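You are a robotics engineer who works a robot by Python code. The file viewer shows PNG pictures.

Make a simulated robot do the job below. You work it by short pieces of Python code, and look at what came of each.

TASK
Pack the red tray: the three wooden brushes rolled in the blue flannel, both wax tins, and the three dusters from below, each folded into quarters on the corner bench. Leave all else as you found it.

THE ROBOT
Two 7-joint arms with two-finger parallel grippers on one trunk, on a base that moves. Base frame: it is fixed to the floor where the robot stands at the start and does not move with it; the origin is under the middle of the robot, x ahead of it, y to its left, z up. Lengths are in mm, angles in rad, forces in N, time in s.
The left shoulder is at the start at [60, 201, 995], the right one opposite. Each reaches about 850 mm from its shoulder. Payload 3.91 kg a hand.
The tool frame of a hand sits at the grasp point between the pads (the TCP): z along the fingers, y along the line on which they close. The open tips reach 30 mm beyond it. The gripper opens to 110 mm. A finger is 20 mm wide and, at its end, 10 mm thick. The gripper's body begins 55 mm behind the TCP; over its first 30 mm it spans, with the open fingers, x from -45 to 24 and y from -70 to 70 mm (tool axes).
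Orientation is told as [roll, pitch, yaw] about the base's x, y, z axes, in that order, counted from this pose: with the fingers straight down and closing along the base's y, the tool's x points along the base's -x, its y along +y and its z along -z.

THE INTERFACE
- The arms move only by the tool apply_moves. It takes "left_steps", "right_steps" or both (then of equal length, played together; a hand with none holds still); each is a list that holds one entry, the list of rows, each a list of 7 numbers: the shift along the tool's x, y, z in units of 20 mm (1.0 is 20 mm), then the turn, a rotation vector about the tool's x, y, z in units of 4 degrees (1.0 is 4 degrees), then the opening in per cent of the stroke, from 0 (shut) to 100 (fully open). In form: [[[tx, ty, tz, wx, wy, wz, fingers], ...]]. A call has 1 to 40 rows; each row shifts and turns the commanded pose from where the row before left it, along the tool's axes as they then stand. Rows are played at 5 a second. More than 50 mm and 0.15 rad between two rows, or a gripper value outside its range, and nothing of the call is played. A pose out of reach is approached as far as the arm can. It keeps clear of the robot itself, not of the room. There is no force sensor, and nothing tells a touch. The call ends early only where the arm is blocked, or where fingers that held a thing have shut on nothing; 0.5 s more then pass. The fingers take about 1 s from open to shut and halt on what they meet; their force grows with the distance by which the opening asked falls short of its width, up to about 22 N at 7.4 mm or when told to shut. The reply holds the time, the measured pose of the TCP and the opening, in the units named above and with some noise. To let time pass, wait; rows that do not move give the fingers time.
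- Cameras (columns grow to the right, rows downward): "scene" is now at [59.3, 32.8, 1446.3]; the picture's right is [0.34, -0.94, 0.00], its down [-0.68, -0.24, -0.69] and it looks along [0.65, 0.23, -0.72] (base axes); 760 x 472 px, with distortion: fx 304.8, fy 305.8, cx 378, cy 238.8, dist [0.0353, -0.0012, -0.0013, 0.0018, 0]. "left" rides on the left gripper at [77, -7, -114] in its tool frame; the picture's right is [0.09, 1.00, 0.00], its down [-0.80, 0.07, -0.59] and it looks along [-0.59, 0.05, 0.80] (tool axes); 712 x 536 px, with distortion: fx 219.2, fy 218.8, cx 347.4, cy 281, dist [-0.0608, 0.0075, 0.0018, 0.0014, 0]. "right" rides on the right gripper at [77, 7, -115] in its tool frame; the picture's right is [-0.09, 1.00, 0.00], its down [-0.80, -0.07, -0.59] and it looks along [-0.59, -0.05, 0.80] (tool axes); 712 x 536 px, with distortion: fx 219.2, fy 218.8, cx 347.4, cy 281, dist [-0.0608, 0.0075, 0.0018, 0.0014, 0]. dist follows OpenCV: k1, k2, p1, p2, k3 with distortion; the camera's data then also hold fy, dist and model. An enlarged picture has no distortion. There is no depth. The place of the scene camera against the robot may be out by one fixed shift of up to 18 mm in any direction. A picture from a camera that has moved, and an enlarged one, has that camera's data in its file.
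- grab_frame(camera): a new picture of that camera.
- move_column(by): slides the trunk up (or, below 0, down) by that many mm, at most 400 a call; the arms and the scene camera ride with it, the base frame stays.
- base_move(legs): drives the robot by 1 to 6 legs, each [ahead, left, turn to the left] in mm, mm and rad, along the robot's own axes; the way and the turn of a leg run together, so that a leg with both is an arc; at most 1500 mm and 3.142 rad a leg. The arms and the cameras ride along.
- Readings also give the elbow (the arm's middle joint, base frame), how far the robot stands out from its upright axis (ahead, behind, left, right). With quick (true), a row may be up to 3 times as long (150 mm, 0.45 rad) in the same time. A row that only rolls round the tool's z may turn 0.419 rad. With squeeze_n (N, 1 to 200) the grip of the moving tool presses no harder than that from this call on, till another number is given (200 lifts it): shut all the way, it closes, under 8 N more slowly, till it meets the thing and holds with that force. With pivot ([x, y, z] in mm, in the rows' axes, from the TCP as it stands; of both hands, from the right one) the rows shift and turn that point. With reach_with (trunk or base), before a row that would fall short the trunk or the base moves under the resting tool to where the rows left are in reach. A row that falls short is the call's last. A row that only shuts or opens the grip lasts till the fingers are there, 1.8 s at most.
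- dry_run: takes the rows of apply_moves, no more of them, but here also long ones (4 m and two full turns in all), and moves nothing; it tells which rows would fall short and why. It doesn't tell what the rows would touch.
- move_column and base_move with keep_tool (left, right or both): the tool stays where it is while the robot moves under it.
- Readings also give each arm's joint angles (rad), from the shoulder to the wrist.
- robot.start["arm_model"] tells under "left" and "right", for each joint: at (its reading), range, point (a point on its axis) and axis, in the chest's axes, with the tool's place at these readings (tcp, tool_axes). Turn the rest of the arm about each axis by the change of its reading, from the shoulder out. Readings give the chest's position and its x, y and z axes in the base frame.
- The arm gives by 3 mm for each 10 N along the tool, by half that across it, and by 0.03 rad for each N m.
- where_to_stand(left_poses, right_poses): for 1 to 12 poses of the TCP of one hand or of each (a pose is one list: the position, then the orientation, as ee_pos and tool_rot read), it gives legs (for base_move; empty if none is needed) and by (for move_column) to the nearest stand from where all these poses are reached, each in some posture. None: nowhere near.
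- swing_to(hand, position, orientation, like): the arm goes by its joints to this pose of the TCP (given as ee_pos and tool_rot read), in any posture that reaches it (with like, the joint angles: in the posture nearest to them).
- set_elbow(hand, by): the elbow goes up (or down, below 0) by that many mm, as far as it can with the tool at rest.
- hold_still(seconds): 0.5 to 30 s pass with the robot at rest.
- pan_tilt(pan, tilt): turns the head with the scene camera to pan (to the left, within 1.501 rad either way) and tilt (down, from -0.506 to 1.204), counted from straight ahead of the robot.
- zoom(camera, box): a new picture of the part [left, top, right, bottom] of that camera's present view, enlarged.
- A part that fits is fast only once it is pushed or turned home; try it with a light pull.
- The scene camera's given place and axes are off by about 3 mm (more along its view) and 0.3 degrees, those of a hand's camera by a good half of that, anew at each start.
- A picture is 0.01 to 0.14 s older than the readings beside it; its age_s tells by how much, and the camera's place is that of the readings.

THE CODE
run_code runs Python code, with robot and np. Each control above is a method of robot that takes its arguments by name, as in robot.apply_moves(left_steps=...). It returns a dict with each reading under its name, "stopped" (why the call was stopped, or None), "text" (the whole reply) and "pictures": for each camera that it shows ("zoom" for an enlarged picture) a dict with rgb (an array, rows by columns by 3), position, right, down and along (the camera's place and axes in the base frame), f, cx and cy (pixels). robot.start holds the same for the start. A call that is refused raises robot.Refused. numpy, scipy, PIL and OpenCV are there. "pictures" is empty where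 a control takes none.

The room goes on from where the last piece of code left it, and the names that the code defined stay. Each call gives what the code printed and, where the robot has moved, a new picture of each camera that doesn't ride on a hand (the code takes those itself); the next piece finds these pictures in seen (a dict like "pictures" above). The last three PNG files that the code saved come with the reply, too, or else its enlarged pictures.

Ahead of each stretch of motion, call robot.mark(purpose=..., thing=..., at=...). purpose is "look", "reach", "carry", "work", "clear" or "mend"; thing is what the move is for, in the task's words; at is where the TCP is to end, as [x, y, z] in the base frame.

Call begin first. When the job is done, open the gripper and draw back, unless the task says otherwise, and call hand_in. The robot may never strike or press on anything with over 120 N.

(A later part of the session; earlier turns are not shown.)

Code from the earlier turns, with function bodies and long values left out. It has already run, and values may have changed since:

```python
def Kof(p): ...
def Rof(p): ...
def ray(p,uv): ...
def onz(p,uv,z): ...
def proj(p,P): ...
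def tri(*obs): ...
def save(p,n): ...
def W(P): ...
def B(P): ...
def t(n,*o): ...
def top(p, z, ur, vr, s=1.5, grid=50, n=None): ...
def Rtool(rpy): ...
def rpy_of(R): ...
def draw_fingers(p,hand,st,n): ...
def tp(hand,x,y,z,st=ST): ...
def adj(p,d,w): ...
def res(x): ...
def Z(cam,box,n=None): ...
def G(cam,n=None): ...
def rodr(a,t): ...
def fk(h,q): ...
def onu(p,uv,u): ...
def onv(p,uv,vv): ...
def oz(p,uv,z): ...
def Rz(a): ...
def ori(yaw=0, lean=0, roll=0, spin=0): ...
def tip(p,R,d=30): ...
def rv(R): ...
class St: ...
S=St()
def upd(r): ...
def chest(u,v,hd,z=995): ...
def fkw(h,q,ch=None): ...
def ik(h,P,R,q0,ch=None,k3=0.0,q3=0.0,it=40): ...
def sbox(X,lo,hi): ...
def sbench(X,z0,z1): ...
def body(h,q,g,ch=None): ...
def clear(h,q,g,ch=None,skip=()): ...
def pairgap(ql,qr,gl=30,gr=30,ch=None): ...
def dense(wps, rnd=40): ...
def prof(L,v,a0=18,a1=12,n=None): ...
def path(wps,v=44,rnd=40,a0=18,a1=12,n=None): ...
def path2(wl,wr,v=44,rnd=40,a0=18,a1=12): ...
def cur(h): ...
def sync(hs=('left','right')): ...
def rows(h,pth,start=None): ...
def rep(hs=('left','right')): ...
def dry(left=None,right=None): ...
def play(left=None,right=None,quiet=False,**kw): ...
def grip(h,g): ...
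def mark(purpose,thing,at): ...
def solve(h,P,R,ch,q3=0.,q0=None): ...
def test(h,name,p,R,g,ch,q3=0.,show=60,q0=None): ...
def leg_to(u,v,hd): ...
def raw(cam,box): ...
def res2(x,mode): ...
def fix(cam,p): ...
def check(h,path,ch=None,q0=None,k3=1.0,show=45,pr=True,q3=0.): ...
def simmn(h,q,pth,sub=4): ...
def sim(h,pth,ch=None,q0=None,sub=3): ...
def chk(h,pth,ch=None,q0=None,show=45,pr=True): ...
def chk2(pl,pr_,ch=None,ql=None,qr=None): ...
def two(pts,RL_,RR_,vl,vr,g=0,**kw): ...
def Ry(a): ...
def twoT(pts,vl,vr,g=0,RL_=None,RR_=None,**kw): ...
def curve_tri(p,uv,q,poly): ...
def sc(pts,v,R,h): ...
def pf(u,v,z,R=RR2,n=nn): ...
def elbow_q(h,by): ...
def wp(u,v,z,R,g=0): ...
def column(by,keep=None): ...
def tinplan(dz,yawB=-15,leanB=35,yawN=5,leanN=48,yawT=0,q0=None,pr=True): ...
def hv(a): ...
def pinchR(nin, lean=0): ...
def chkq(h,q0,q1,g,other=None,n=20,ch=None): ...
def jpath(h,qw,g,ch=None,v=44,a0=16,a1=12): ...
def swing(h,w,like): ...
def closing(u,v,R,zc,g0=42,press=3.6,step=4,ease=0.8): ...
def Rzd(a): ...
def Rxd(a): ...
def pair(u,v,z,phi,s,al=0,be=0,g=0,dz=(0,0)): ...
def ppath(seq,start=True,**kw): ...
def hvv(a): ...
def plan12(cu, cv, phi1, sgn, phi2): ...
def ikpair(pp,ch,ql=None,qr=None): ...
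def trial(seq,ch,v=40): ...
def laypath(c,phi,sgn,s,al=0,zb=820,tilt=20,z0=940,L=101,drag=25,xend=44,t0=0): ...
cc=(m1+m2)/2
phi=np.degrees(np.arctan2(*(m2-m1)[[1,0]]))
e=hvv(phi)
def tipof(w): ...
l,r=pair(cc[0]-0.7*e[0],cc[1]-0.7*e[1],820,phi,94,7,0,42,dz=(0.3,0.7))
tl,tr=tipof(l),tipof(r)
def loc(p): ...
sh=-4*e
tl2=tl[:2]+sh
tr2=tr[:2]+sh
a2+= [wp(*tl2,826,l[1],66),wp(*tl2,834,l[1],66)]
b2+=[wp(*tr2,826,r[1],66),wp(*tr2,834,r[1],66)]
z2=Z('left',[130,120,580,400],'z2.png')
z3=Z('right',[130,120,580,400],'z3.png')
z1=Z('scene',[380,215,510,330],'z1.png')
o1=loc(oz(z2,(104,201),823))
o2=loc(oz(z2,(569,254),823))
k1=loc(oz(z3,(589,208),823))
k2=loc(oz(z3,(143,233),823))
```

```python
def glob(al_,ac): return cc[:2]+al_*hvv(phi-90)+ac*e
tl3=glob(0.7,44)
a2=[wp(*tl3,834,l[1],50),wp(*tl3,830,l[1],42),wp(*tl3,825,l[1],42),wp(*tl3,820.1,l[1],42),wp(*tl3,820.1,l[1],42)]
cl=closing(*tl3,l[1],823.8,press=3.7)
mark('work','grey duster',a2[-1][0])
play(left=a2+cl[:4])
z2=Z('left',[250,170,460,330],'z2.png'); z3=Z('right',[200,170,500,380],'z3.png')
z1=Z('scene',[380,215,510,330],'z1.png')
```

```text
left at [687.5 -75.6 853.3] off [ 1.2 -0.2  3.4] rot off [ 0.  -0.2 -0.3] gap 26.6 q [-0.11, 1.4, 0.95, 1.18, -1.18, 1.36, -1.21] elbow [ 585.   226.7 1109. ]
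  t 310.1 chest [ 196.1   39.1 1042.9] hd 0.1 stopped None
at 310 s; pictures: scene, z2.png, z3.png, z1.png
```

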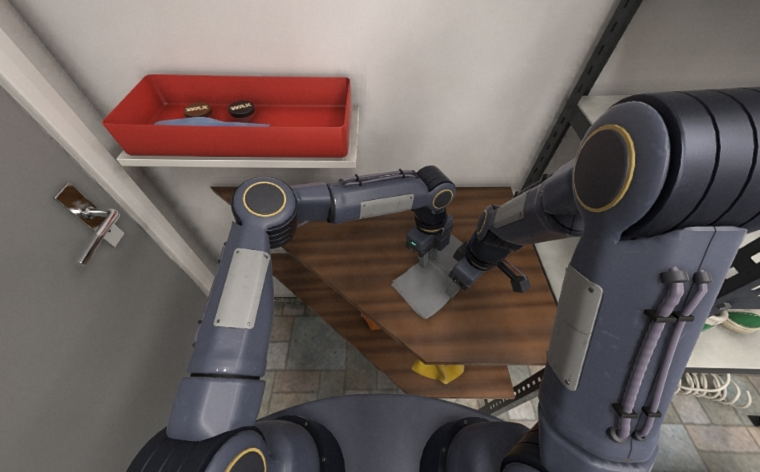

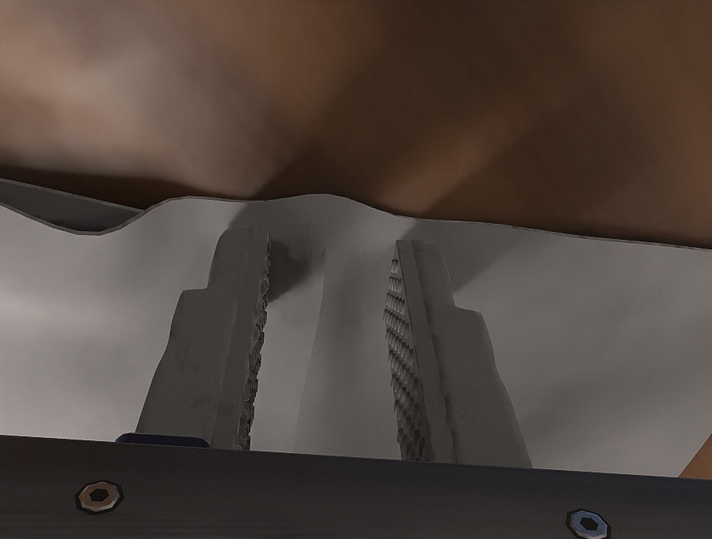

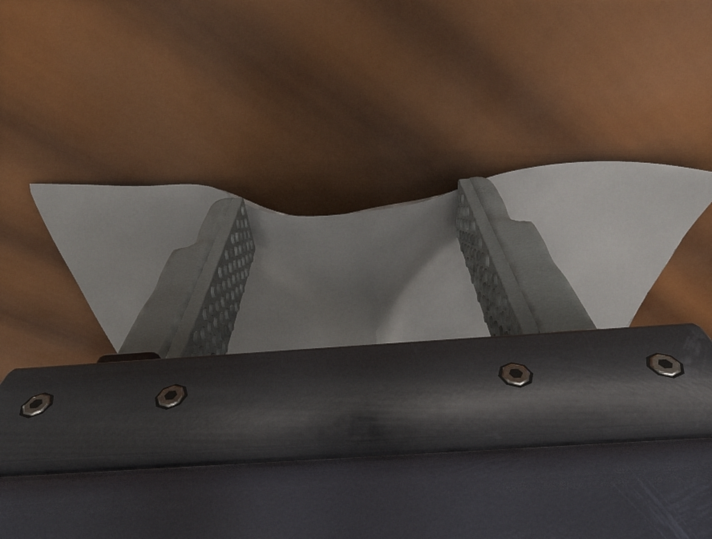

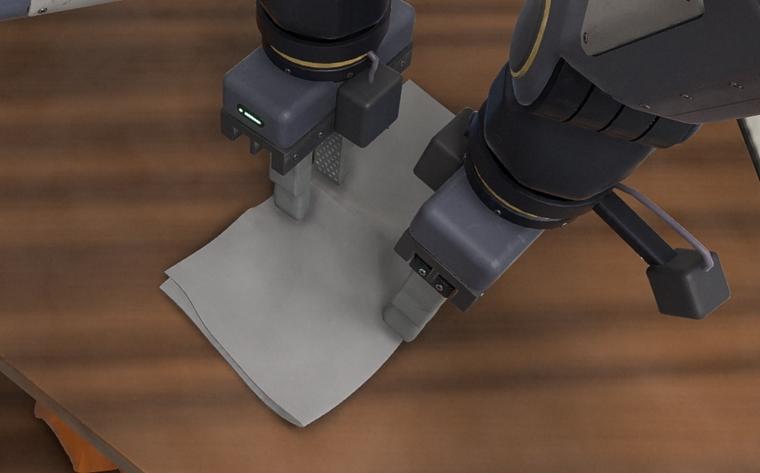

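```python
play(left=cl[4:7])
z2=Z('left',[280,190,430,305],'z2.png'); z3=Z('right',[200,170,500,380],'z3.png')
z1=Z('scene',[380,215,510,330],'z1.png')
```

```text
left at [687.4 -75.7 853.4] off [ 1.1 -0.4  3.5] rot off [ 0.  -0.2 -0.2] gap 14.4 q [-0.11, 1.4, 0.95, 1.18, -1.17, 1.36, -1.21] elbow [ 585.   226.7 1109. ]
  t 311.7 chest [ 196.2   39.  1042.9] hd 0.1 stopped None
at 312 s; pictures: scene, z2.png, z3.png, z1.png
```

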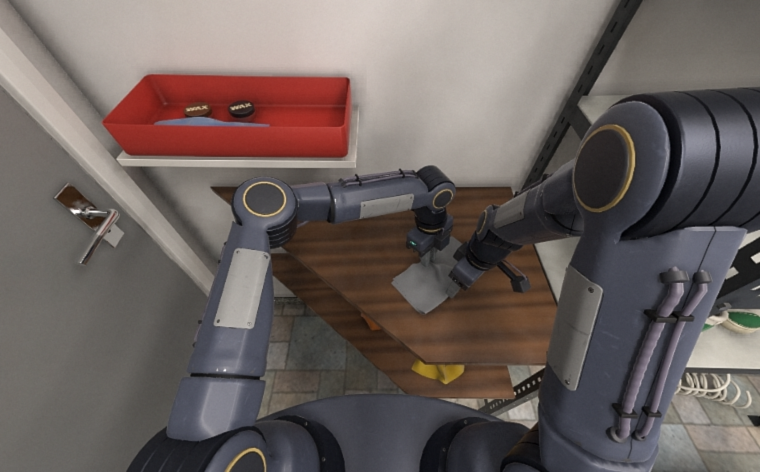

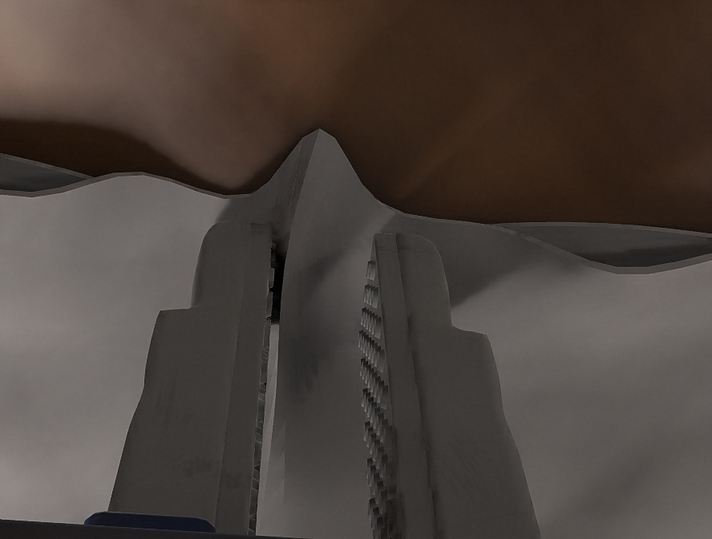

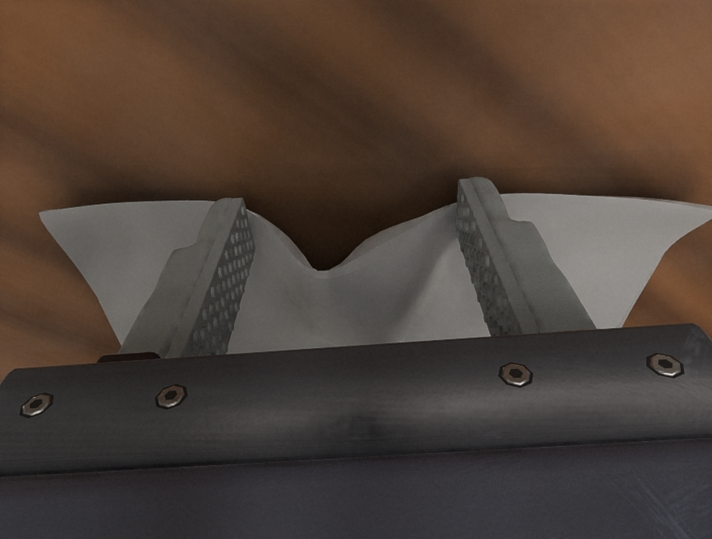

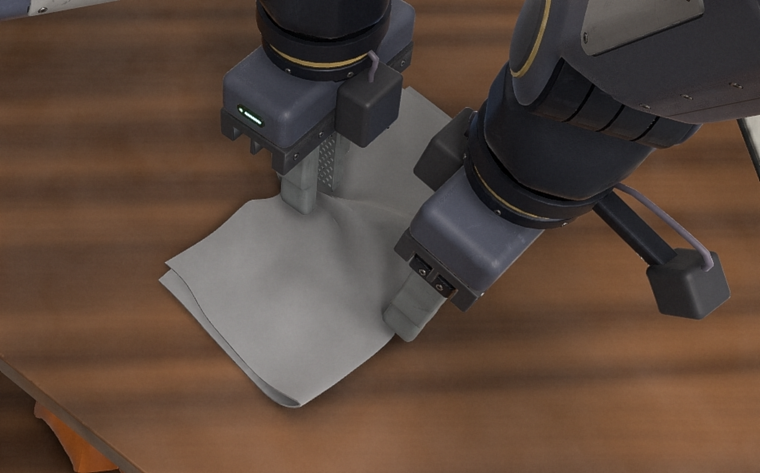

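```python
play(left=cl[7:]+[wp(*tl3,z,l[1],0) for z in (826,830,834)])
z2=Z('left',[230,150,480,340],'z2.png'); z3=Z('right',[180,150,520,400],'z3.png')
z1=Z('scene',[380,215,510,330],'z1.png')
```

```text
left at [687.6 -75.7 863. ] off [ 1.3 -0.3 -0.8] rot off [ 0.  -0.2 -0.2] gap 2.7 q [-0.12, 1.38, 0.96, 1.18, -1.16, 1.37, -1.21] elbow [ 584.1  227.  1115. ]
  t 318.7 chest [ 196.7   39.  1042.9] hd 0.1 stopped None
at 319 s; pictures: scene, z2.png, z3.png, z1.png
```

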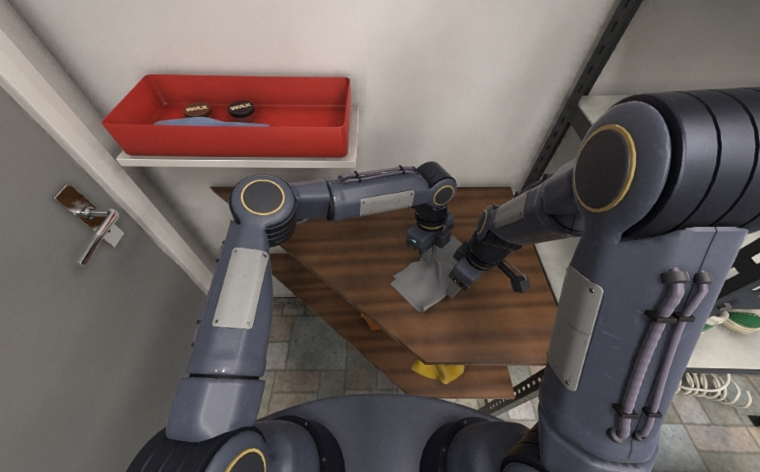

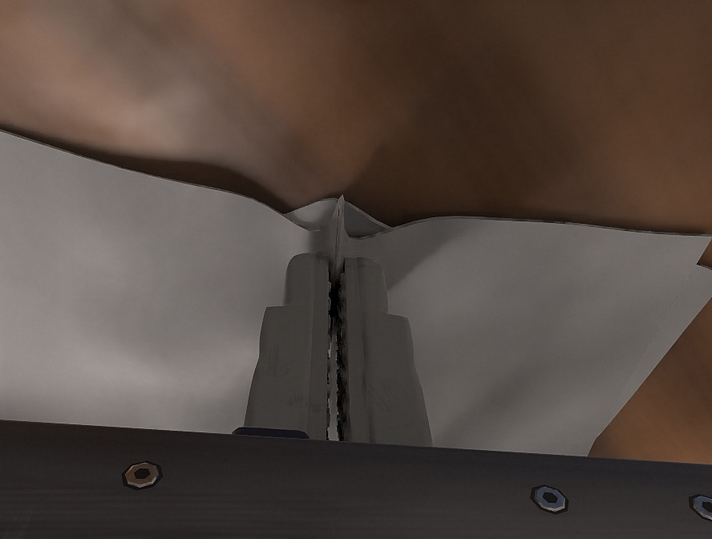

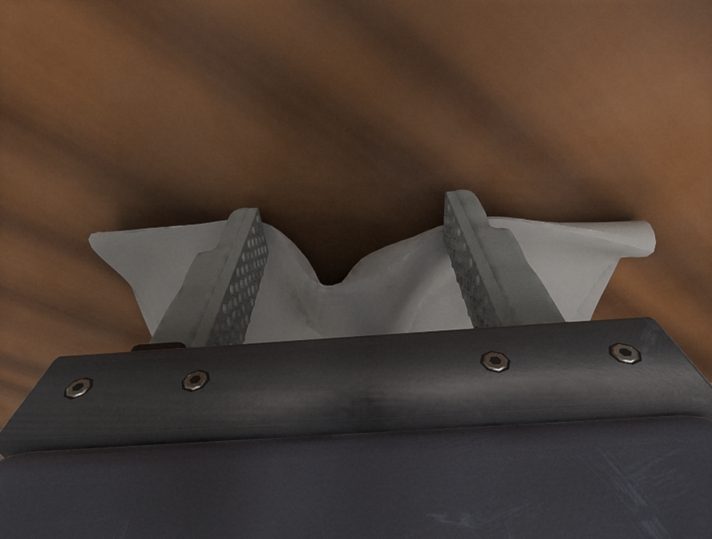

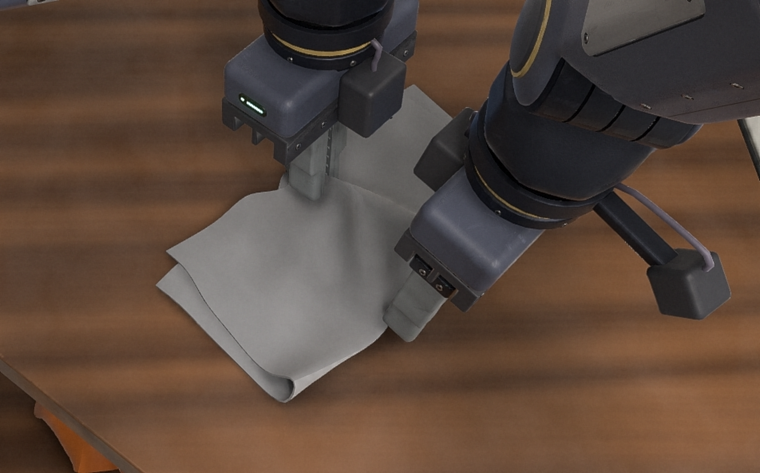

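```python
a2=[wp(*tl3,z,l[1],0) for z in (829,824,822.2)]
for g in (14,21,28,35,42,49,56,62): a2.append(wp(*tl3,821.6,l[1],g))
a2+= [wp(*tl3,827,l[1],62),wp(*tl3,838,l[1],62),wp(*tl3,848,l[1],62)]
b2=[cur('right')]*(len(a2)-3)
trr=tipof(cur('right'))
b2+=[wp(trr[0],trr[1],z,r[1],66) for z in (838,843,848)]
mark('mend','grey duster',a2[-1][0])
play(left=a2,right=b2)
z2=Z('left',[130,120,580,400],'z2.png'); z3=Z('right',[130,120,580,400],'z3.png')
z1=Z('scene',[380,215,510,330],'z1.png')
```

```text
left at [686.8 -75.3 876.7] off [ 0.5  0.  -1.1] rot off [-0.  -0.2 -0.1] gap 62.3 q [-0.13, 1.36, 0.96, 1.19, -1.13, 1.38, -1.21] elbow [ 581.2  228.  1125. ]
  right at [ 612.8 -148.2  877. ] off [ 0.2 -0.9 -0.8] rot off [ 0.2  0.4 -0.2] gap 66.5 q [-0.59, 0.62, -0.71, 2.04, 0.26, 0.53, -1.0] elbow [ 417.7 -153.7 1339. ]
  t 322.4 chest [ 196.7   38.9 1042.9] hd 0.1 stopped None
at 322 s; pictures: scene, z2.png, z3.png, z1.png
```

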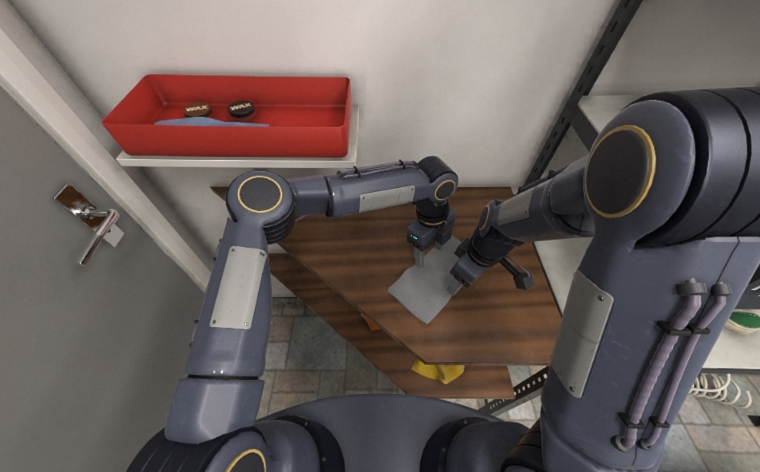

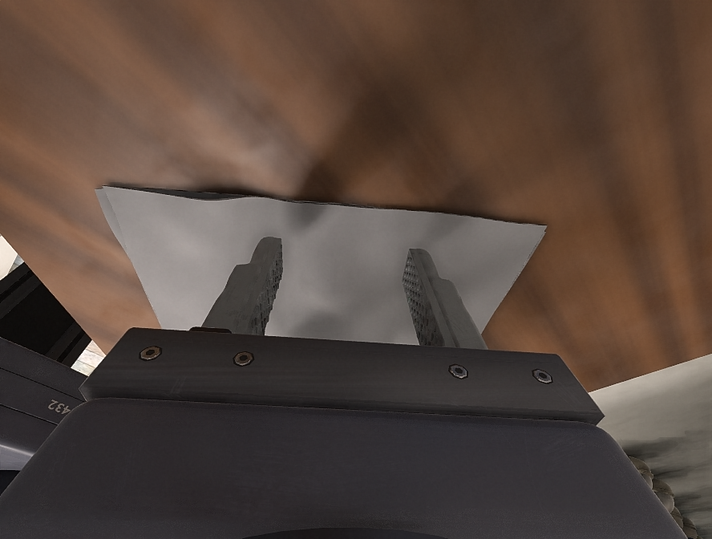

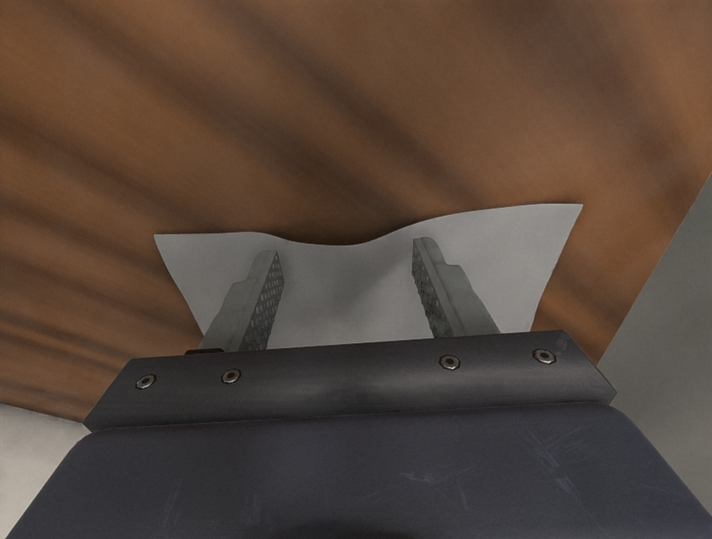

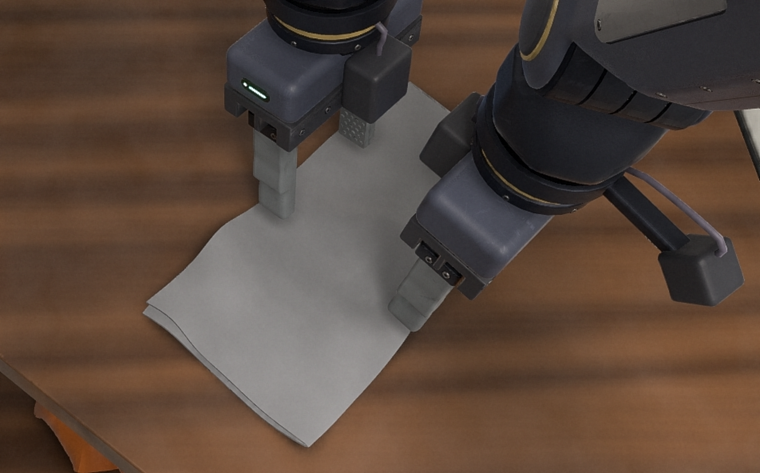

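```python
CH=dict(o=np.array([444.,-52.]),phi=np.degrees(np.arctan2(617,511)))
FR=dict(o=np.array([444.,-52.]),phi=90.)
def EP(E_,x,y,z,be,g=0,s=96,al=8,dphi=0,dz=(0,0)):
    p=E_['o']+y*hvv(E_['phi'])+x*hvv(E_['phi']-90)
    return pair(p[0],p[1],z,E_['phi']+dphi,s,al,be,g,dz)
def gamma_seq(E_,y,T=-55):
    return [EP(E_,20,y,900,-10,50),EP(E_,-40,y,850,T,56),EP(E_,8,y,815,T,56),EP(E_,-3,y,823,T,0),EP(E_,-91,y,895,-45),EP(E_,-21,y,922,-15),EP(E_,82,y,830,12),EP(E_,80,y,880,5,40),EP(E_,-40,y,850,T,56),EP(E_,8,y,815,T,56),EP(E_,-3,y,823,T,0),EP(E_,-3,y,980,-30)]
def trial2(seq,c,v=40,q0=None):
    ch=chest(*c)
    a,b=ppath(seq,start=False,v=v)
    ql=solve('left',a[0][0],a[0][1],ch,0.8,np.array(S.q['left']))[0]; qr=solve('right',b[0][0],b[0][1],ch,-0.5,np.array(S.q['right']))[0]
    res=chk2(a,b,ch,ql,qr)
    # nearest wrist distance ahead of the chest
    m=[]
    for pth in (a,b):
        ww=np.array([w[0]-270*w[1][:,2] for w in pth])[:,:2]-np.array(c[:2]); m.append(np.round((ww@hvv(c[2])).min()))
    print('   wrist ahead',m)
for c in [(0,170,-25,1043),(-20,200,-30,1043),(-20,120,-20,1043)]:
    print('chamfer',c); trial2(gamma_seq(CH,102),c)
for c in [(-100,0,-12,1043),(-100,39,-15,1143),(-100,39,-15,943)]:
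    print('front',c); trial2(gamma_seq(FR,-90),c)
```

```text
chamfer (0, 170, -25, 1043)
left n 37 err 0 q [0.53, 0.52, 0.89, 1.84, -0.92, 0.69, -1.08] margin 0.02(j5) minq6 0.23 dq 0.68 elbow [ 344.7  429.7 1290.2] 
    [('fing/bench', 7, 8)]
right n 37 err 0 q [-1.28, 0.85, -0.87, 1.7, 0.06, 0.55, -0.8] margin 0.46(j2) minq6 0.01 dq 0.23 elbow [  96.5   68.8 1336.8] 
    [('fing/bench', 7, 8)]
   pair (16, 'upper', 'fore', 7)
   wrist ahead [np.float64(268.0), np.float64(223.0)]
chamfer (-20, 200, -30, 1043)
left n 37 err 0 q [0.54, 0.52, 0.84, 1.79, -0.91, 0.69, -1.08] margin 0.02(j5) minq6 0.22 dq 0.67 elbow [ 345.7  430.2 1290. ] 
    [('fing/bench', 7, 8)]
right n 37 err 0 q [-1.2, 0.9, -0.81, 1.57, 0.11, 0.58, -0.92] margin 0.47(j4) minq6 0.01 dq 0.31 elbow [  92.4   85.7 1325.3] 
    [('fing/bench', 7, 8)]
   pair (32, 'body', 'body', 0)
   wrist ahead [np.float64(278.0), np.float64(248.0)]
chamfer (-20, 120, -20, 1043)
left n 37 err 0 q [-0.73, 0.53, -0.84, 1.78, -2.51, -0.62, 0.71] margin 0.04(j5) minq6 0.08 dq 1.00 elbow [ 220.9  238.4 1356.5] 
    [('fing/bench', 7, 8)]
right n 37 err 0 q [-1.29, 0.89, -0.86, 1.64, 0.01, 0.61, -0.65] margin 0.40(j2) minq6 0.00 dq 0.22 elbow [  91.    38.5 1329.6] 
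    [('fing/bench', 7, 8)]
   pair (-4, 'upper', 'upper', 30)
   wrist ahead [np.float64(290.0), np.float64(230.0)]
front (-100, 0, -12, 1043)
left n 37 err 0 q [-0.03, 0.71, 0.69, 1.7, -1.3, 0.97, -0.11] margin 0.43(j5) minq6 0.84 dq 0.29 elbow [ 231.1  216.9 1287.1] 
    [('fing/bench', 7, 8)]
right n 37 err 0 q [-0.84, 0.67, -0.8, 1.69, 0.54, 0.55, -2.05] margin 0.11(j4) minq6 0.02 dq 0.55 elbow [  62.4 -185.7 1346.5] 
    [('fing/bench', 7, 8)]
   pair (32, 'body', 'body', 0)
   wrist ahead [np.float64(263.0), np.float64(301.0)]
front (-100, 39, -15, 1143)
left n 37 err 0 q [0.05, 0.99, 0.74, 1.73, -1.66, 1.01, 0.17] margin 0.26(j5) minq6 0.91 dq 0.31 elbow [ 300.3  220.  1314.1] 
    [('fing/bench', 7, 8)]
right n 37 err 309 q [-0.56, 0.8, -0.56, 1.72, 0.78, 0.34, -2.41] margin 0.02(j4) minq6 0.01 dq 0.57 elbow [ 113.4 -186.8 1408.3] 
    [('body/bench', -16, 19), ('fing/bench', -1, 19), ('wrist/bench', 4, 19), ('cam/bench', 25, 19), ('cam/rack', 34, 19)]
   pair (32, 'body', 'body', 0)
   wrist ahead [np.float64(273.0), np.float64(319.0)]
front (-100, 39, -15, 943)
left n 37 err 0 q [-0.16, 0.62, 0.67, 1.46, -1.08, 1.17, -0.29] margin 0.30(j6) minq6 0.92 dq 0.31 elbow [ 213.   228.3 1212.4] 
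    [('fing/bench', 7, 8)]
right n 37 err 212 q [-0.82, 0.54, -0.75, 1.45, 0.29, 0.84, -1.88] margin 0.02(j4) minq6 0.04 dq 0.48 elbow [  25.  -182.7 1258.7] 
    [('body/bench', -13, 19), ('fing/bench', -12, 19), ('wrist/bench', -9, 19), ('cam/bench', 8, 19)]
   pair (32, 'body', 'body', 0)
   wrist ahead [np.float64(273.0), np.float64(319.0)]
at 322 s; pictures: none, as the robot has not moved
```

```python
import time
RNG={h:np.array([j['range'] for j in robot.start['arm_model'][h]['joints']]) if 'joints' in robot.start['arm_model'][h] else None for h in ('left','right')}
print(robot.start['arm_model']['left'].keys() if isinstance(robot.start['arm_model']['left'],dict) else type(robot.start['arm_model']['left']))
print(RNG)
a,b=ppath(gamma_seq(FR,-90,-48),start=False,v=60)
ch=chest(-100,0,-12,1043)
t0=time.time()
ql=solve('left',a[0][0],a[0][1],ch,0.8,np.array(S.q['left']))[0]
r_=chk('left',a,ch,ql,pr=False); print(r_, len(S.qs), time.time()-t0)
```

```text
dict_keys(['at', 'range', 'point', 'axis', 'slides', 'tcp', 'tool_axes'])
{'left': None, 'right': None}
(np.float64(76.178280512044), np.float64(0.02476730533936077)) 25 0.12030553817749023
at 322 s; pictures: none, as the robot has not moved
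```

```python
RNG={h:np.array(robot.start['arm_model'][h]['range']) for h in ('left','right')}
print(RNG['left'].tolist(),RNG['right'].tolist())
def ev(h,pth,ch,q3):
    q0=np.array([0,0.7,q3,1.6,-1.0 if h=='left' else 0.3,0.9,-0.5 if h=='left' else -1.5])
    q,e_=solve(h,pth[0][0],pth[0][1],ch,q3,q0)
    c_,err=chk(h,pth,ch,q,pr=False); qs=np.array(S.qs)
    mg=np.minimum(qs-RNG[h][:,0],RNG[h][:,1]-qs).min()
    return dict(q3=q3,cl=round(c_),err=round(err),mg=round(mg,2),q6=round(np.abs(qs[:,5]).min(),2),dq=round(np.abs(np.diff(qs,axis=0)).max(),2),qs=qs)
def best(h,pth,ch):
    rs=[ev(h,pth,ch,q3) for q3 in ((0.3,0.8,1.2) if h=='left' else (0.3,-0.3,-0.8,-1.2))]
    rs.sort(key=lambda r:-(min(r['mg'],0.4)+min(r['q6'],0.5)-r['err']*0.1+min(r['cl']-25,0)*0.02)); return rs[0]
def sh_(r): return {k:v for k,v in r.items() if k!='qs'}
t0=time.time()
for nm,E_,y,cs in (('front',FR,-90,[(-60,-20,-10,1043),(-60,60,-20,1043),(-60,60,-20,943),(-60,0,0,1043),(-40,100,-15,1000),(-60,-80,0,1000)]),('cham',CH,102,[(0,170,-25,1043),(0,170,-25,900),(20,220,-40,1000),(0,100,-10,950)])):
    a,b=ppath(gamma_seq(E_,y,-48),start=False,v=60)
    for c in cs:
        ch=chest(*c); L_=best('left',a,ch); R_=best('right',b,ch)
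        pg=min(pairgap(x,y_,ch=ch)[0] for x,y_ in list(zip(L_['qs'],R_['qs']))[::3])
        print(nm,c,sh_(L_),sh_(R_),'pair',pg)
print(time.time()-t0)
```

```text
[[-2.25147, 2.25147], [-1.46608, 2.05949], [-2.56563, 2.56563], [0.03491, 2.6529], [-2.86234, 2.86234], [-2.00713, 2.00713], [-3.00197, 3.00197]] [[-2.25147, 2.25147], [-1.46608, 2.05949], [-2.56563, 2.56563], [0.03491, 2.6529], [-2.86234, 2.86234], [-2.00713, 2.00713], [-3.00197, 3.00197]]
front (-60, -20, -10, 1043) {'q3': 0.8, 'cl': 76, 'err': 0, 'mg': np.float64(0.42), 'q6': np.float64(0.82), 'dq': np.float64(0.43)} {'q3': -1.2, 'cl': 60, 'err': 0, 'mg': np.float64(0.02), 'q6': np.float64(0.49), 'dq': np.float64(0.74)} pair -50
front (-60, 60, -20, 1043) {'q3': 0.8, 'cl': 76, 'err': 0, 'mg': np.float64(0.55), 'q6': np.float64(0.92), 'dq': np.float64(0.36)} {'q3': -1.2, 'cl': 60, 'err': 0, 'mg': np.float64(0.02), 'q6': np.float64(0.68), 'dq': np.float64(0.82)} pair -74
front (-60, 60, -20, 943) {'q3': 0.3, 'cl': 76, 'err': 0, 'mg': np.float64(0.6), 'q6': np.float64(0.59), 'dq': np.float64(0.43)} {'q3': 0.3, 'cl': 60, 'err': 0, 'mg': np.float64(0.19), 'q6': np.float64(0.08), 'dq': np.float64(0.69)} pair 32
front (-60, 0, 0, 1043) {'q3': 0.8, 'cl': 76, 'err': 0, 'mg': np.float64(0.52), 'q6': np.float64(0.85), 'dq': np.float64(0.48)} {'q3': 0.3, 'cl': 60, 'err': 0, 'mg': np.float64(0.16), 'q6': np.float64(0.05), 'dq': np.float64(0.86)} pair 32
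front (-40, 100, -15, 1000) {'q3': 0.8, 'cl': 76, 'err': 0, 'mg': np.float64(0.54), 'q6': np.float64(1.01), 'dq': np.float64(0.37)} {'q3': -0.3, 'cl': 60, 'err': 0, 'mg': np.float64(0.38), 'q6': np.float64(0.02), 'dq': np.float64(0.56)} pair 32
front (-60, -80, 0, 1000) {'q3': 0.8, 'cl': 76, 'err': 0, 'mg': np.float64(0.41), 'q6': np.float64(0.7), 'dq': np.float64(0.5)} {'q3': 0.3, 'cl': 49, 'err': 0, 'mg': np.float64(0.16), 'q6': np.float64(0.14), 'dq': np.float64(1.23)} pair 32
cham (0, 170, -25, 1043) {'q3': 1.2, 'cl': 16, 'err': 0, 'mg': np.float64(0.32), 'q6': np.float64(0.6), 'dq': np.float64(0.48)} {'q3': 0.3, 'cl': 76, 'err': 0, 'mg': np.float64(0.62), 'q6': np.float64(0.31), 'dq': np.float64(0.57)} pair 32
cham (0, 170, -25, 900) {'q3': 1.2, 'cl': 39, 'err': 0, 'mg': np.float64(0.16), 'q6': np.float64(0.36), 'dq': np.float64(0.62)} {'q3': 0.3, 'cl': 76, 'err': 0, 'mg': np.float64(0.46), 'q6': np.float64(0.66), 'dq': np.float64(0.35)} pair 32
cham (20, 220, -40, 1000) {'q3': 1.2, 'cl': 49, 'err': 0, 'mg': np.float64(0.19), 'q6': np.float64(0.39), 'dq': np.float64(0.76)} {'q3': 0.3, 'cl': 76, 'err': 0, 'mg': np.float64(0.52), 'q6': np.float64(0.09), 'dq': np.float64(0.56)} pair 32
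cham (0, 100, -10, 950) {'q3': 1.2, 'cl': 32, 'err': 0, 'mg': np.float64(0.19), 'q6': np.float64(0.47), 'dq': np.float64(0.52)} {'q3': 0.3, 'cl': 76, 'err': 0, 'mg': np.float64(0.64), 'q6': np.float64(0.82), 'dq': np.float64(0.35)} pair 32
11.12252926826477
at 322 s; pictures: none, as the robot has not moved
```

```python
def sh_(r): return ' '.join(f"{k}={float(v):.2f}" if k in('mg','q6','dq','q3') else f"{k}={v}" for k,v in r.items() if k!='qs')
for nm,E_,y,cs in (('front',FR,-90,[(-40,39,0),(-20,39,-15),(-40,-40,0)]),('cham',CH,102,[(0,39,0),(20,100,-10),(40,140,-20)])):
    a,b=ppath(gamma_seq(E_,y,-48),start=False,v=60)
    for c3 in cs:
      for z in (780,860):
        c=c3+(z,)
        ch=chest(*c); L_=best('left',a,ch); R_=best('right',b,ch)
        pg=min(pairgap(x,y_,ch=ch)[0] for x,y_ in list(zip(L_['qs'],R_['qs']))[::3])
        print(nm,c,'|',sh_(L_),'|',sh_(R_),'| pair',pg)
```

```text
front (-40, 39, 0, 780) | q3=0.30 cl=-57 err=286 mg=0.02 q6=0.71 dq=0.55 | q3=-0.80 cl=60 err=0 mg=0.09 q6=0.37 dq=0.40 | pair -23
front (-40, 39, 0, 860) | q3=0.80 cl=76 err=11 mg=0.02 q6=0.94 dq=0.70 | q3=0.30 cl=60 err=0 mg=0.33 q6=0.08 dq=1.38 | pair 32
front (-20, 39, -15, 780) | q3=0.30 cl=76 err=0 mg=0.17 q6=0.92 dq=0.36 | q3=-0.30 cl=60 err=90 mg=0.02 q6=0.29 dq=0.76 | pair 32
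front (-20, 39, -15, 860) | q3=0.30 cl=76 err=0 mg=0.45 q6=0.76 dq=0.33 | q3=-0.30 cl=60 err=0 mg=0.28 q6=0.00 dq=0.41 | pair 32
front (-40, -40, 0, 780) | q3=0.30 cl=76 err=16 mg=0.02 q6=0.67 dq=0.59 | q3=-0.30 cl=60 err=0 mg=0.14 q6=0.39 dq=0.39 | pair 29
front (-40, -40, 0, 860) | q3=0.30 cl=76 err=0 mg=0.31 q6=0.49 dq=0.46 | q3=0.30 cl=60 err=0 mg=0.34 q6=0.26 dq=0.97 | pair 32
cham (0, 39, 0, 780) | q3=0.30 cl=-16 err=197 mg=0.02 q6=0.48 dq=0.69 | q3=-0.30 cl=76 err=0 mg=0.39 q6=1.03 dq=0.22 | pair -26
cham (0, 39, 0, 860) | q3=0.30 cl=-14 err=185 mg=0.02 q6=0.26 dq=0.72 | q3=0.30 cl=76 err=0 mg=0.58 q6=1.12 dq=0.25 | pair -43
cham (20, 100, -10, 780) | q3=0.30 cl=-15 err=174 mg=0.02 q6=0.37 dq=0.64 | q3=-0.30 cl=76 err=0 mg=0.34 q6=0.91 dq=0.25 | pair -25
cham (20, 100, -10, 860) | q3=1.20 cl=36 err=0 mg=0.03 q6=0.45 dq=0.51 | q3=0.30 cl=76 err=0 mg=0.56 q6=1.01 dq=0.28 | pair 32
cham (40, 140, -20, 780) | q3=0.30 cl=66 err=24 mg=0.02 q6=0.32 dq=0.52 | q3=-0.30 cl=76 err=0 mg=0.29 q6=0.78 dq=0.28 | pair 31
cham (40, 140, -20, 860) | q3=1.20 cl=35 err=0 mg=0.16 q6=0.21 dq=0.61 | q3=0.30 cl=76 err=0 mg=0.52 q6=0.88 dq=0.30 | pair 32
at 322 s; pictures: none, as the robot has not moved
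```

```python
def gamma_seq(E_,y,T=-50,Te=-12):
    return [EP(E_,10,y,890,-30,50),EP(E_,-25,y,850,T,56),EP(E_,12,y,815,T,56),EP(E_,-3,y,823,T,0),EP(E_,-91,y,895,-32),EP(E_,-21,y,922,-22),EP(E_,82,y,830,Te),EP(E_,85,y,880,Te,40),EP(E_,-25,y,850,T,56),EP(E_,12,y,815,T,56),EP(E_,-3,y,823,T,0),EP(E_,-3,y,980,-30)]
def best(h,pth,ch,q3s=(0.4,0.8,1.1)):
    rs=[ev(h,pth,ch,q3) for q3 in q3s]
    rs.sort(key=lambda r:-(min(r['mg'],0.4)+min(r['q6'],0.6)-r['err']*0.1+min(r['cl']-25,0)*0.02)); return rs[0]
for nm,E_,y,cs in (('front',FR,-90,[(-40,39,0),(-40,39,-15),(-40,-40,0),(-20,0,-10),(0,39,-20)]),):
    a,b=ppath(gamma_seq(E_,y),start=False,v=60)
    for c3 in cs:
      for z in (943,1043):
        c=c3+(z,)
        ch=chest(*c); L_=best('left',a,ch); R_=best('right',b,ch)
        pg=min(pairgap(x,y_,ch=ch)[0] for x,y_ in list(zip(L_['qs'],R_['qs']))[::3])
        print(nm,c,'|',sh_(L_),'|',sh_(R_),'| pair',pg)
```

```text
front (-40, 39, 0, 943) | q3=0.40 cl=74 err=0 mg=0.78 q6=0.73 dq=0.45 | q3=0.40 cl=60 err=0 mg=0.29 q6=0.05 dq=1.34 | pair 32
front (-40, 39, 0, 1043) | q3=0.40 cl=74 err=0 mg=0.70 q6=0.72 dq=0.51 | q3=1.10 cl=54 err=0 mg=0.09 q6=0.38 dq=0.64 | pair 32
front (-40, 39, -15, 943) | q3=0.40 cl=74 err=0 mg=0.60 q6=0.79 dq=0.42 | q3=1.10 cl=60 err=0 mg=0.46 q6=0.31 dq=0.77 | pair 32
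front (-40, 39, -15, 1043) | q3=0.40 cl=74 err=0 mg=0.58 q6=0.76 dq=0.48 | q3=1.10 cl=60 err=0 mg=0.24 q6=0.60 dq=0.53 | pair 32
front (-40, -40, 0, 943) | q3=0.40 cl=74 err=0 mg=0.56 q6=0.61 dq=0.55 | q3=1.10 cl=46 err=0 mg=0.27 q6=0.45 dq=1.01 | pair 32
front (-40, -40, 0, 1043) | q3=0.40 cl=74 err=0 mg=0.49 q6=0.66 dq=0.60 | q3=1.10 cl=27 err=0 mg=0.11 q6=0.72 dq=0.50 | pair 32
front (-20, 0, -10, 943) | q3=0.40 cl=74 err=0 mg=0.51 q6=0.74 dq=0.45 | q3=1.10 cl=56 err=0 mg=0.32 q6=0.38 dq=0.94 | pair 32
front (-20, 0, -10, 1043) | q3=0.40 cl=74 err=0 mg=0.48 q6=0.72 dq=0.51 | q3=0.40 cl=34 err=294 mg=0.02 q6=0.05 dq=1.30 | pair -1
front (0, 39, -20, 943) | q3=0.40 cl=74 err=0 mg=0.48 q6=0.84 dq=0.42 | q3=1.10 cl=60 err=0 mg=0.39 q6=0.28 dq=0.83 | pair 32
front (0, 39, -20, 1043) | q3=0.40 cl=74 err=0 mg=0.45 q6=0.77 dq=0.45 | q3=1.10 cl=55 err=0 mg=0.20 q6=0.61 dq=0.52 | pair 32
at 322 s; pictures: none, as the robot has not moved
```

```python
print('near open top',loc(oz(z1,(146,302),823)),'bottom',loc(oz(z1,(142,313),822)),'near crease',loc(oz(z1,(308,446),823)),loc(oz(z3,(584,204),823)))
print('far open',loc(oz(z2,(547,226),823)),'far crease',loc(oz(z3,(153,235),823)),'open mid',loc(oz(z2,(300,202),823)),'crease',loc(oz(z3,(470,211),823)),loc(oz(z3,(410,225),823)))
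no=oz(z1,(144,308),822)[:2]; nc=oz(z1,(308,446),823)[:2]; nm_=(no+nc)/2; ph=np.degrees(np.arctan2(*(no-nc)[::-1])); print(no,nc,nm_,ph,np.linalg.norm(no-nc))
```

```text
near open top [-125.8   62.3  823. ] bottom [-132.1   59.2  822. ] near crease [-124.8  -59.   823. ] [-129.5  -58.3  823. ]
far open [110.7  60.4 823. ] far crease [107.1 -64.3 823. ] open mid [-25.4  62.3 823. ] crease [-68.9 -60.6 823. ] [-36.8 -55.5 823. ]
[604.4  26.1] [522.2 -61. ] [563.3 -17.5] 46.64158410228023 119.75651190758109
at 322 s; pictures: none, as the robot has not moved
```

```python
pc=nm_+85*hvv(ph-90)+1.5*hvv(ph)
s3=88
seqA=[pair(*pc,838,ph,s3,9,0,50),pair(*pc,821.2,ph,s3,9,0,50)]
a,b=ppath(seqA,v=16,rnd=8,a0=10,a1=4)
a+=[a[-1]]; b+=[b[-1]]
# slide: turn mostly in the first part, end with a straight pull toward the robot
sl=[]
for f_,g_ in ((0,0),(0.2,0.3),(0.4,0.6),(0.6,0.88),(0.78,1.0),(1,1)):
    p=np.array([pc[0]+(506-pc[0])*f_,pc[1]+(-142-pc[1])*g_]); sl.append(pair(*p,821.2,ph+(90-ph)*g_,s3,9,0,50))
a2,b2=ppath(sl,start=False,v=14,rnd=10,a0=5,a1=4)
a3,b3=ppath([sl[-1],pair(506,-142,880,90,96,8,-8,50)],start=False,v=22,a0=8)
print(len(a),len(a2),len(a3)); chk2(a+a2+a3,b+b2+b3); dry(left=a+a2+a3,right=b+b2+b3)
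```

```text
7 22 5
left n 34 err 0 q [-0.3, 1.03, 0.89, 1.9, -1.23, 1.06, 0.28] margin 0.64(j6) minq6 0.98 dq 0.09 elbow [ 532.9  218.7 1234.4] 
    [('fing/bench', 0, 23)]
right n 34 err 0 q [-0.42, 0.13, -0.6, 2.4, -0.25, 0.47, -1.56] margin 0.25(j4) minq6 0.37 dq 0.08 elbow [ 295.5 -262.6 1363.5] 
    [('fing/bench', 0, 5)]
   pair (26, 'body', 'body', 8)
dry: every row is in reach
at 322 s; pictures: scene
```

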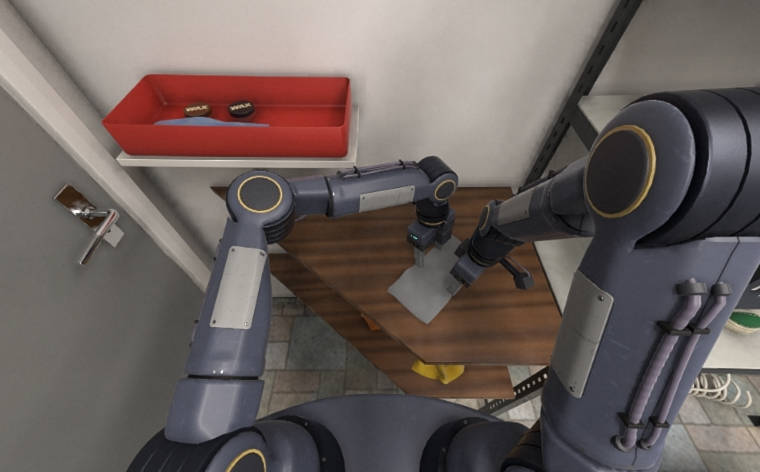

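```python
mark('work','grey duster',a2[-1][0])
play(left=a+a2,right=b+b2)
z2=Z('left',[130,120,580,400],'z2.png'); z3=Z('right',[130,120,580,400],'z3.png')
z1=Z('scene',[390,260,560,400],'z1.png')
```

```text
left at [508.  -93.7 853.7] off [ 2.  -0.3  2.9] rot off [-0.2 -0.2 -0.3] gap 49.4 q [-0.22, 1.2, 0.86, 1.84, -1.26, 1.0, 0.21] elbow [ 560.3  219.3 1183. ]
  right at [ 507.8 -191.7  852.8] off [ 1.8 -1.   2. ] rot off [ 0.1 -0.2  0. ] gap 49.0 q [-0.18, 0.4, -0.45, 2.33, -0.03, 0.4, -1.78] elbow [ 386.3 -245.4 1343. ]
  t 328.5 chest [ 195.9   39.  1043. ] hd 0.1 stopped None
at 329 s; pictures: scene, z2.png, z3.png, z1.png
```

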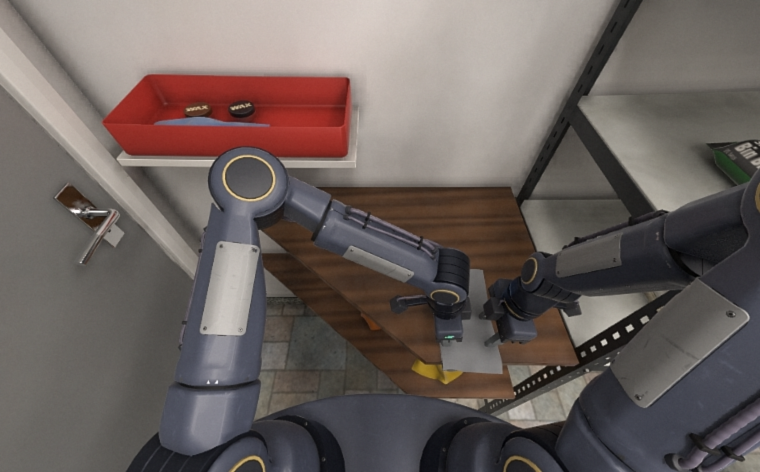

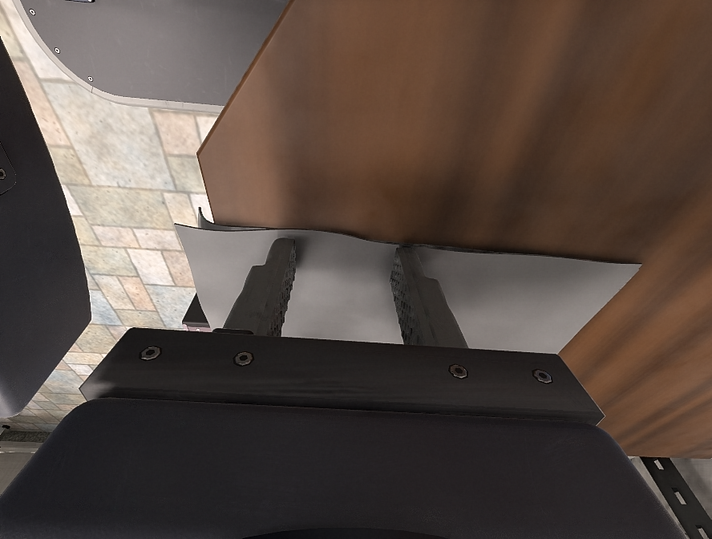

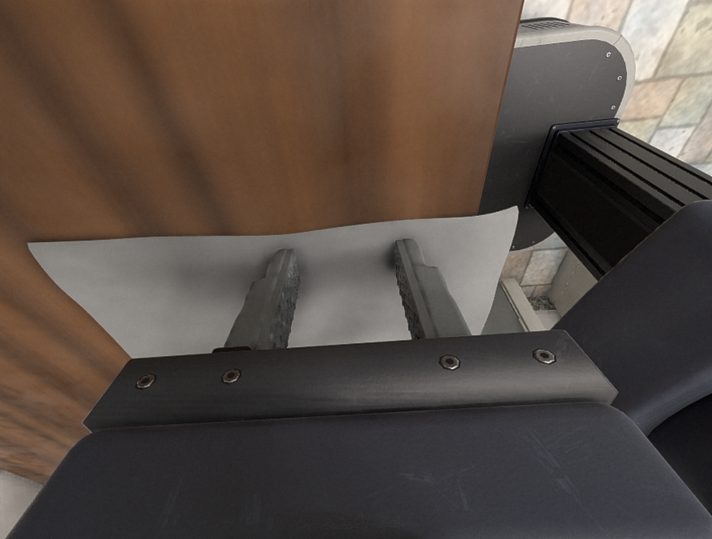

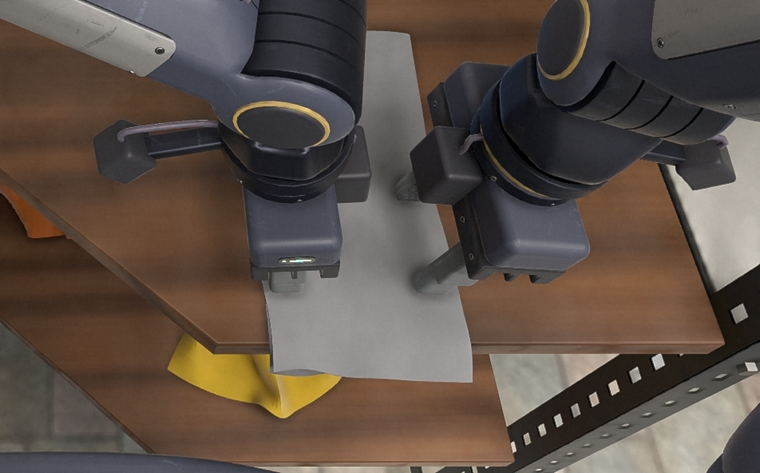

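```python
z1=Z('scene',[425,335,515,390],'z1.png'); z2=Z('left',[220,200,320,275],'z2.png'); z3=Z('right',[400,190,500,265],'z3.png')
```

```text
at 329 s; pictures: z1.png, z2.png, z3.png
```

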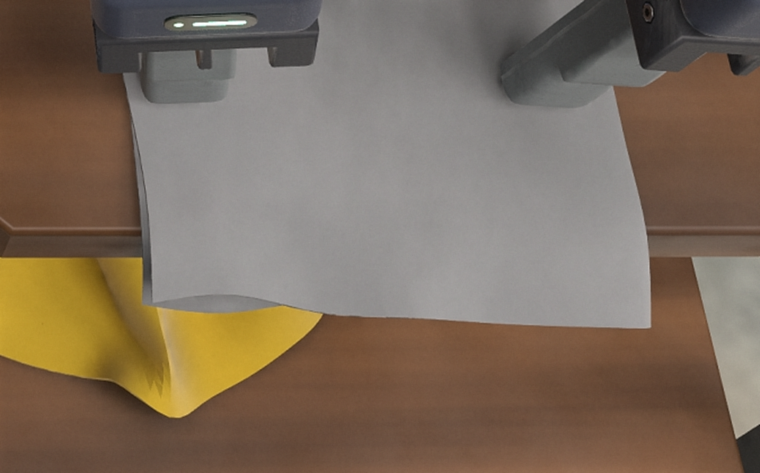

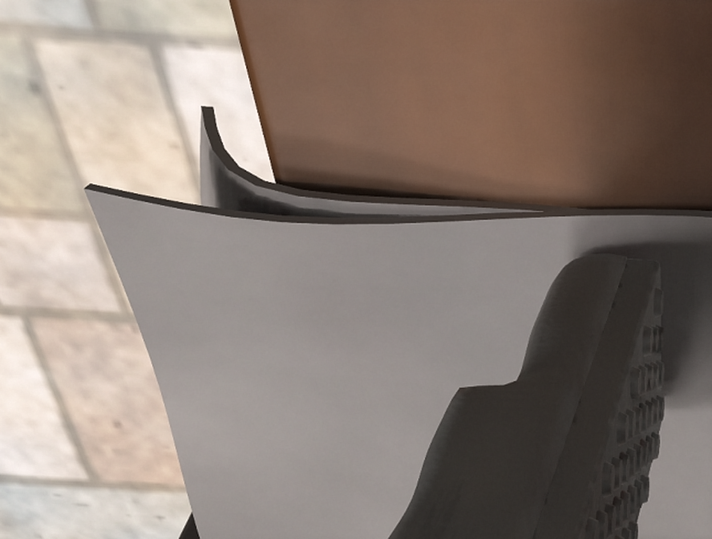

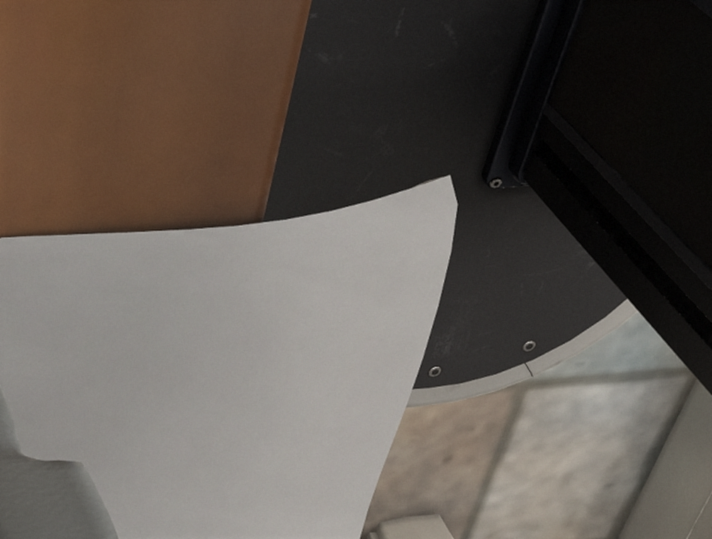

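```python
t('top open',(z1,(153,303)),(z2,(85,189)))
t('bottom open',(z1,(143,305)),(z2,(203,107)))
t('crease',(z1,(650,327)),(z3,(451,176)))
print('edge',oz(z2,(258,100),819.5),oz(z3,(287,110),819.5),oz(z1,(80,229),819.5),oz(z1,(700,227),819.5))
print('edge bottom',onu(z1,(80,257),444),onu(z1,(700,256),444))
```

```text
top open [425.5 -83.3 824.3] [0.2 0.2]
bottom open [430.1 -84.8 804.5] [0.2 0.2]
crease [ 423.3 -203.8  813.8] [0.6 0.6]
edge [442.7 -75.1 819.5] [ 443.7 -216.   819.5] [443.5 -68.5 819.5] [ 445.3 -218.8  819.5]
edge bottom [444.  -72.3 793.6] [ 444.  -225.2  799.6]
at 329 s; pictures: none, as the robot has not moved
```

```python
T=-50
def EG(E_,y,xl,zl,g,T=-50,**kw):
    """pose pair from the LOWER finger's pad tip (xl,zl) and the opening"""
    n=np.array([np.cos(np.radians(-T)),np.sin(np.radians(-T))])
    return EP(E_,xl+n[0]*g/2,y,zl+n[1]*g/2,T,g,**kw)
def gamma_seq(E_,y,T=-50,Te=-12):
    return [EG(E_,y,-50,815,60),EG(E_,y,-30,790,60),EG(E_,y,-5,788,60),EG(E_,y,1,823,0),EP(E_,-91,y,895,-32),EP(E_,-21,y,922,-22),EP(E_,82,y,830,Te),EP(E_,85,y,880,Te,40),EG(E_,y,-50,830,60),EG(E_,y,-5,788,60),EG(E_,y,1,823,0),EP(E_,-3,y,980,-30)]
def after_base(c,h,w):
    """pose w (bench frame, present stand) after the base has moved to c with the arm riding along"""
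    c0=np.array(S.c); hd0=0.
    A=Rzd(c[2]-hd0); p=np.array([c[0],c[1],c[3]])+A@(w[0]-c0)
    return (p,A@w[1],w[2])
def ev2(h,pth,ch,q0):
    c_,err=chk(h,pth,ch,q0,pr=False); qs=np.array(S.qs)
    mg=np.minimum(qs-RNG[h][:,0],RNG[h][:,1]-qs).min()
    return dict(cl=round(c_),err=round(err),mg=mg,q6=np.abs(qs[:,5]).min(),dq=np.abs(np.diff(qs,axis=0)).max(),qs=qs)
up=pair(506,-142,880,90,96,8,-8,50)
a3,b3=ppath([up],v=22,a0=8)
chk('left',a3,pr=False); qL=S.qs[-1]; chk('right',b3,pr=False); qR=S.qs[-1]
for c in [(-40,-20,-10,1043),(-40,-140,0,1043),(-40,-200,10,1043),(-40,-140,0,940),(-60,-100,0,900),(-40,39,0,900),(-60,39,0,1143)]:
    ch=chest(*c)
    seq=[(after_base(c,'left',up[0]),after_base(c,'right',up[1]))]+gamma_seq(FR,-92)
    a,b=ppath(seq,start=False,v=40)
    L_=ev2('left',a,ch,qL); R_=ev2('right',b,ch,qR)
    pg=min(pairgap(x,y_,ch=ch)[0] for x,y_ in list(zip(L_['qs'],R_['qs']))[::3])
    print(c,'|',sh_(L_),'|',sh_(R_),'| pair',pg, np.round(R_['qs'][-1],2))
```

```text
(-40, -20, -10, 1043) | cl=70 err=0 mg=0.46 q6=0.82 dq=0.31 | cl=58 err=0 mg=0.22 q6=0.01 dq=0.29 | pair 31 [-0.9  0.5 -0.7  1.9  0.2  0.4 -1.7]
(-40, -140, 0, 1043) | cl=69 err=0 mg=0.23 q6=0.59 dq=0.41 | cl=58 err=0 mg=0.18 q6=0.01 dq=0.28 | pair 32 [-1.2  0.6 -1.   2.   0.2  0.4 -1.5]
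(-40, -200, 10, 1043) | cl=70 err=0 mg=0.15 q6=0.47 dq=0.54 | cl=58 err=0 mg=0.17 q6=0.01 dq=0.27 | pair 31 [-1.3  0.6 -1.1  2.   0.2  0.4 -1.3]
(-40, -140, 0, 940) | cl=69 err=0 mg=0.33 q6=0.71 dq=0.39 | cl=58 err=0 mg=0.21 q6=0.00 dq=0.29 | pair 32 [-1.3  0.4 -1.   1.8 -0.1  0.7 -1.2]
(-60, -100, 0, 900) | cl=69 err=0 mg=0.49 q6=0.85 dq=0.33 | cl=58 err=0 mg=0.25 q6=0.01 dq=0.40 | pair 32 [-1.1  0.3 -0.8  1.7 -0.2  0.9 -1.2]
(-40, 39, 0, 900) | cl=69 err=0 mg=0.58 q6=1.08 dq=0.23 | cl=58 err=7 mg=0.02 q6=0.07 dq=2.07 | pair 32 [-1.4  0.6 -1.8  1.7 -2.5 -1.   0.9]
(-60, 39, 0, 1143) | cl=69 err=0 mg=0.44 q6=0.78 dq=0.34 | cl=58 err=0 mg=0.22 q6=0.00 dq=0.28 | pair 32 [-0.1  0.5 -0.2  2.1  0.   0.1 -1.9]
at 329 s; pictures: none, as the robot has not moved
```

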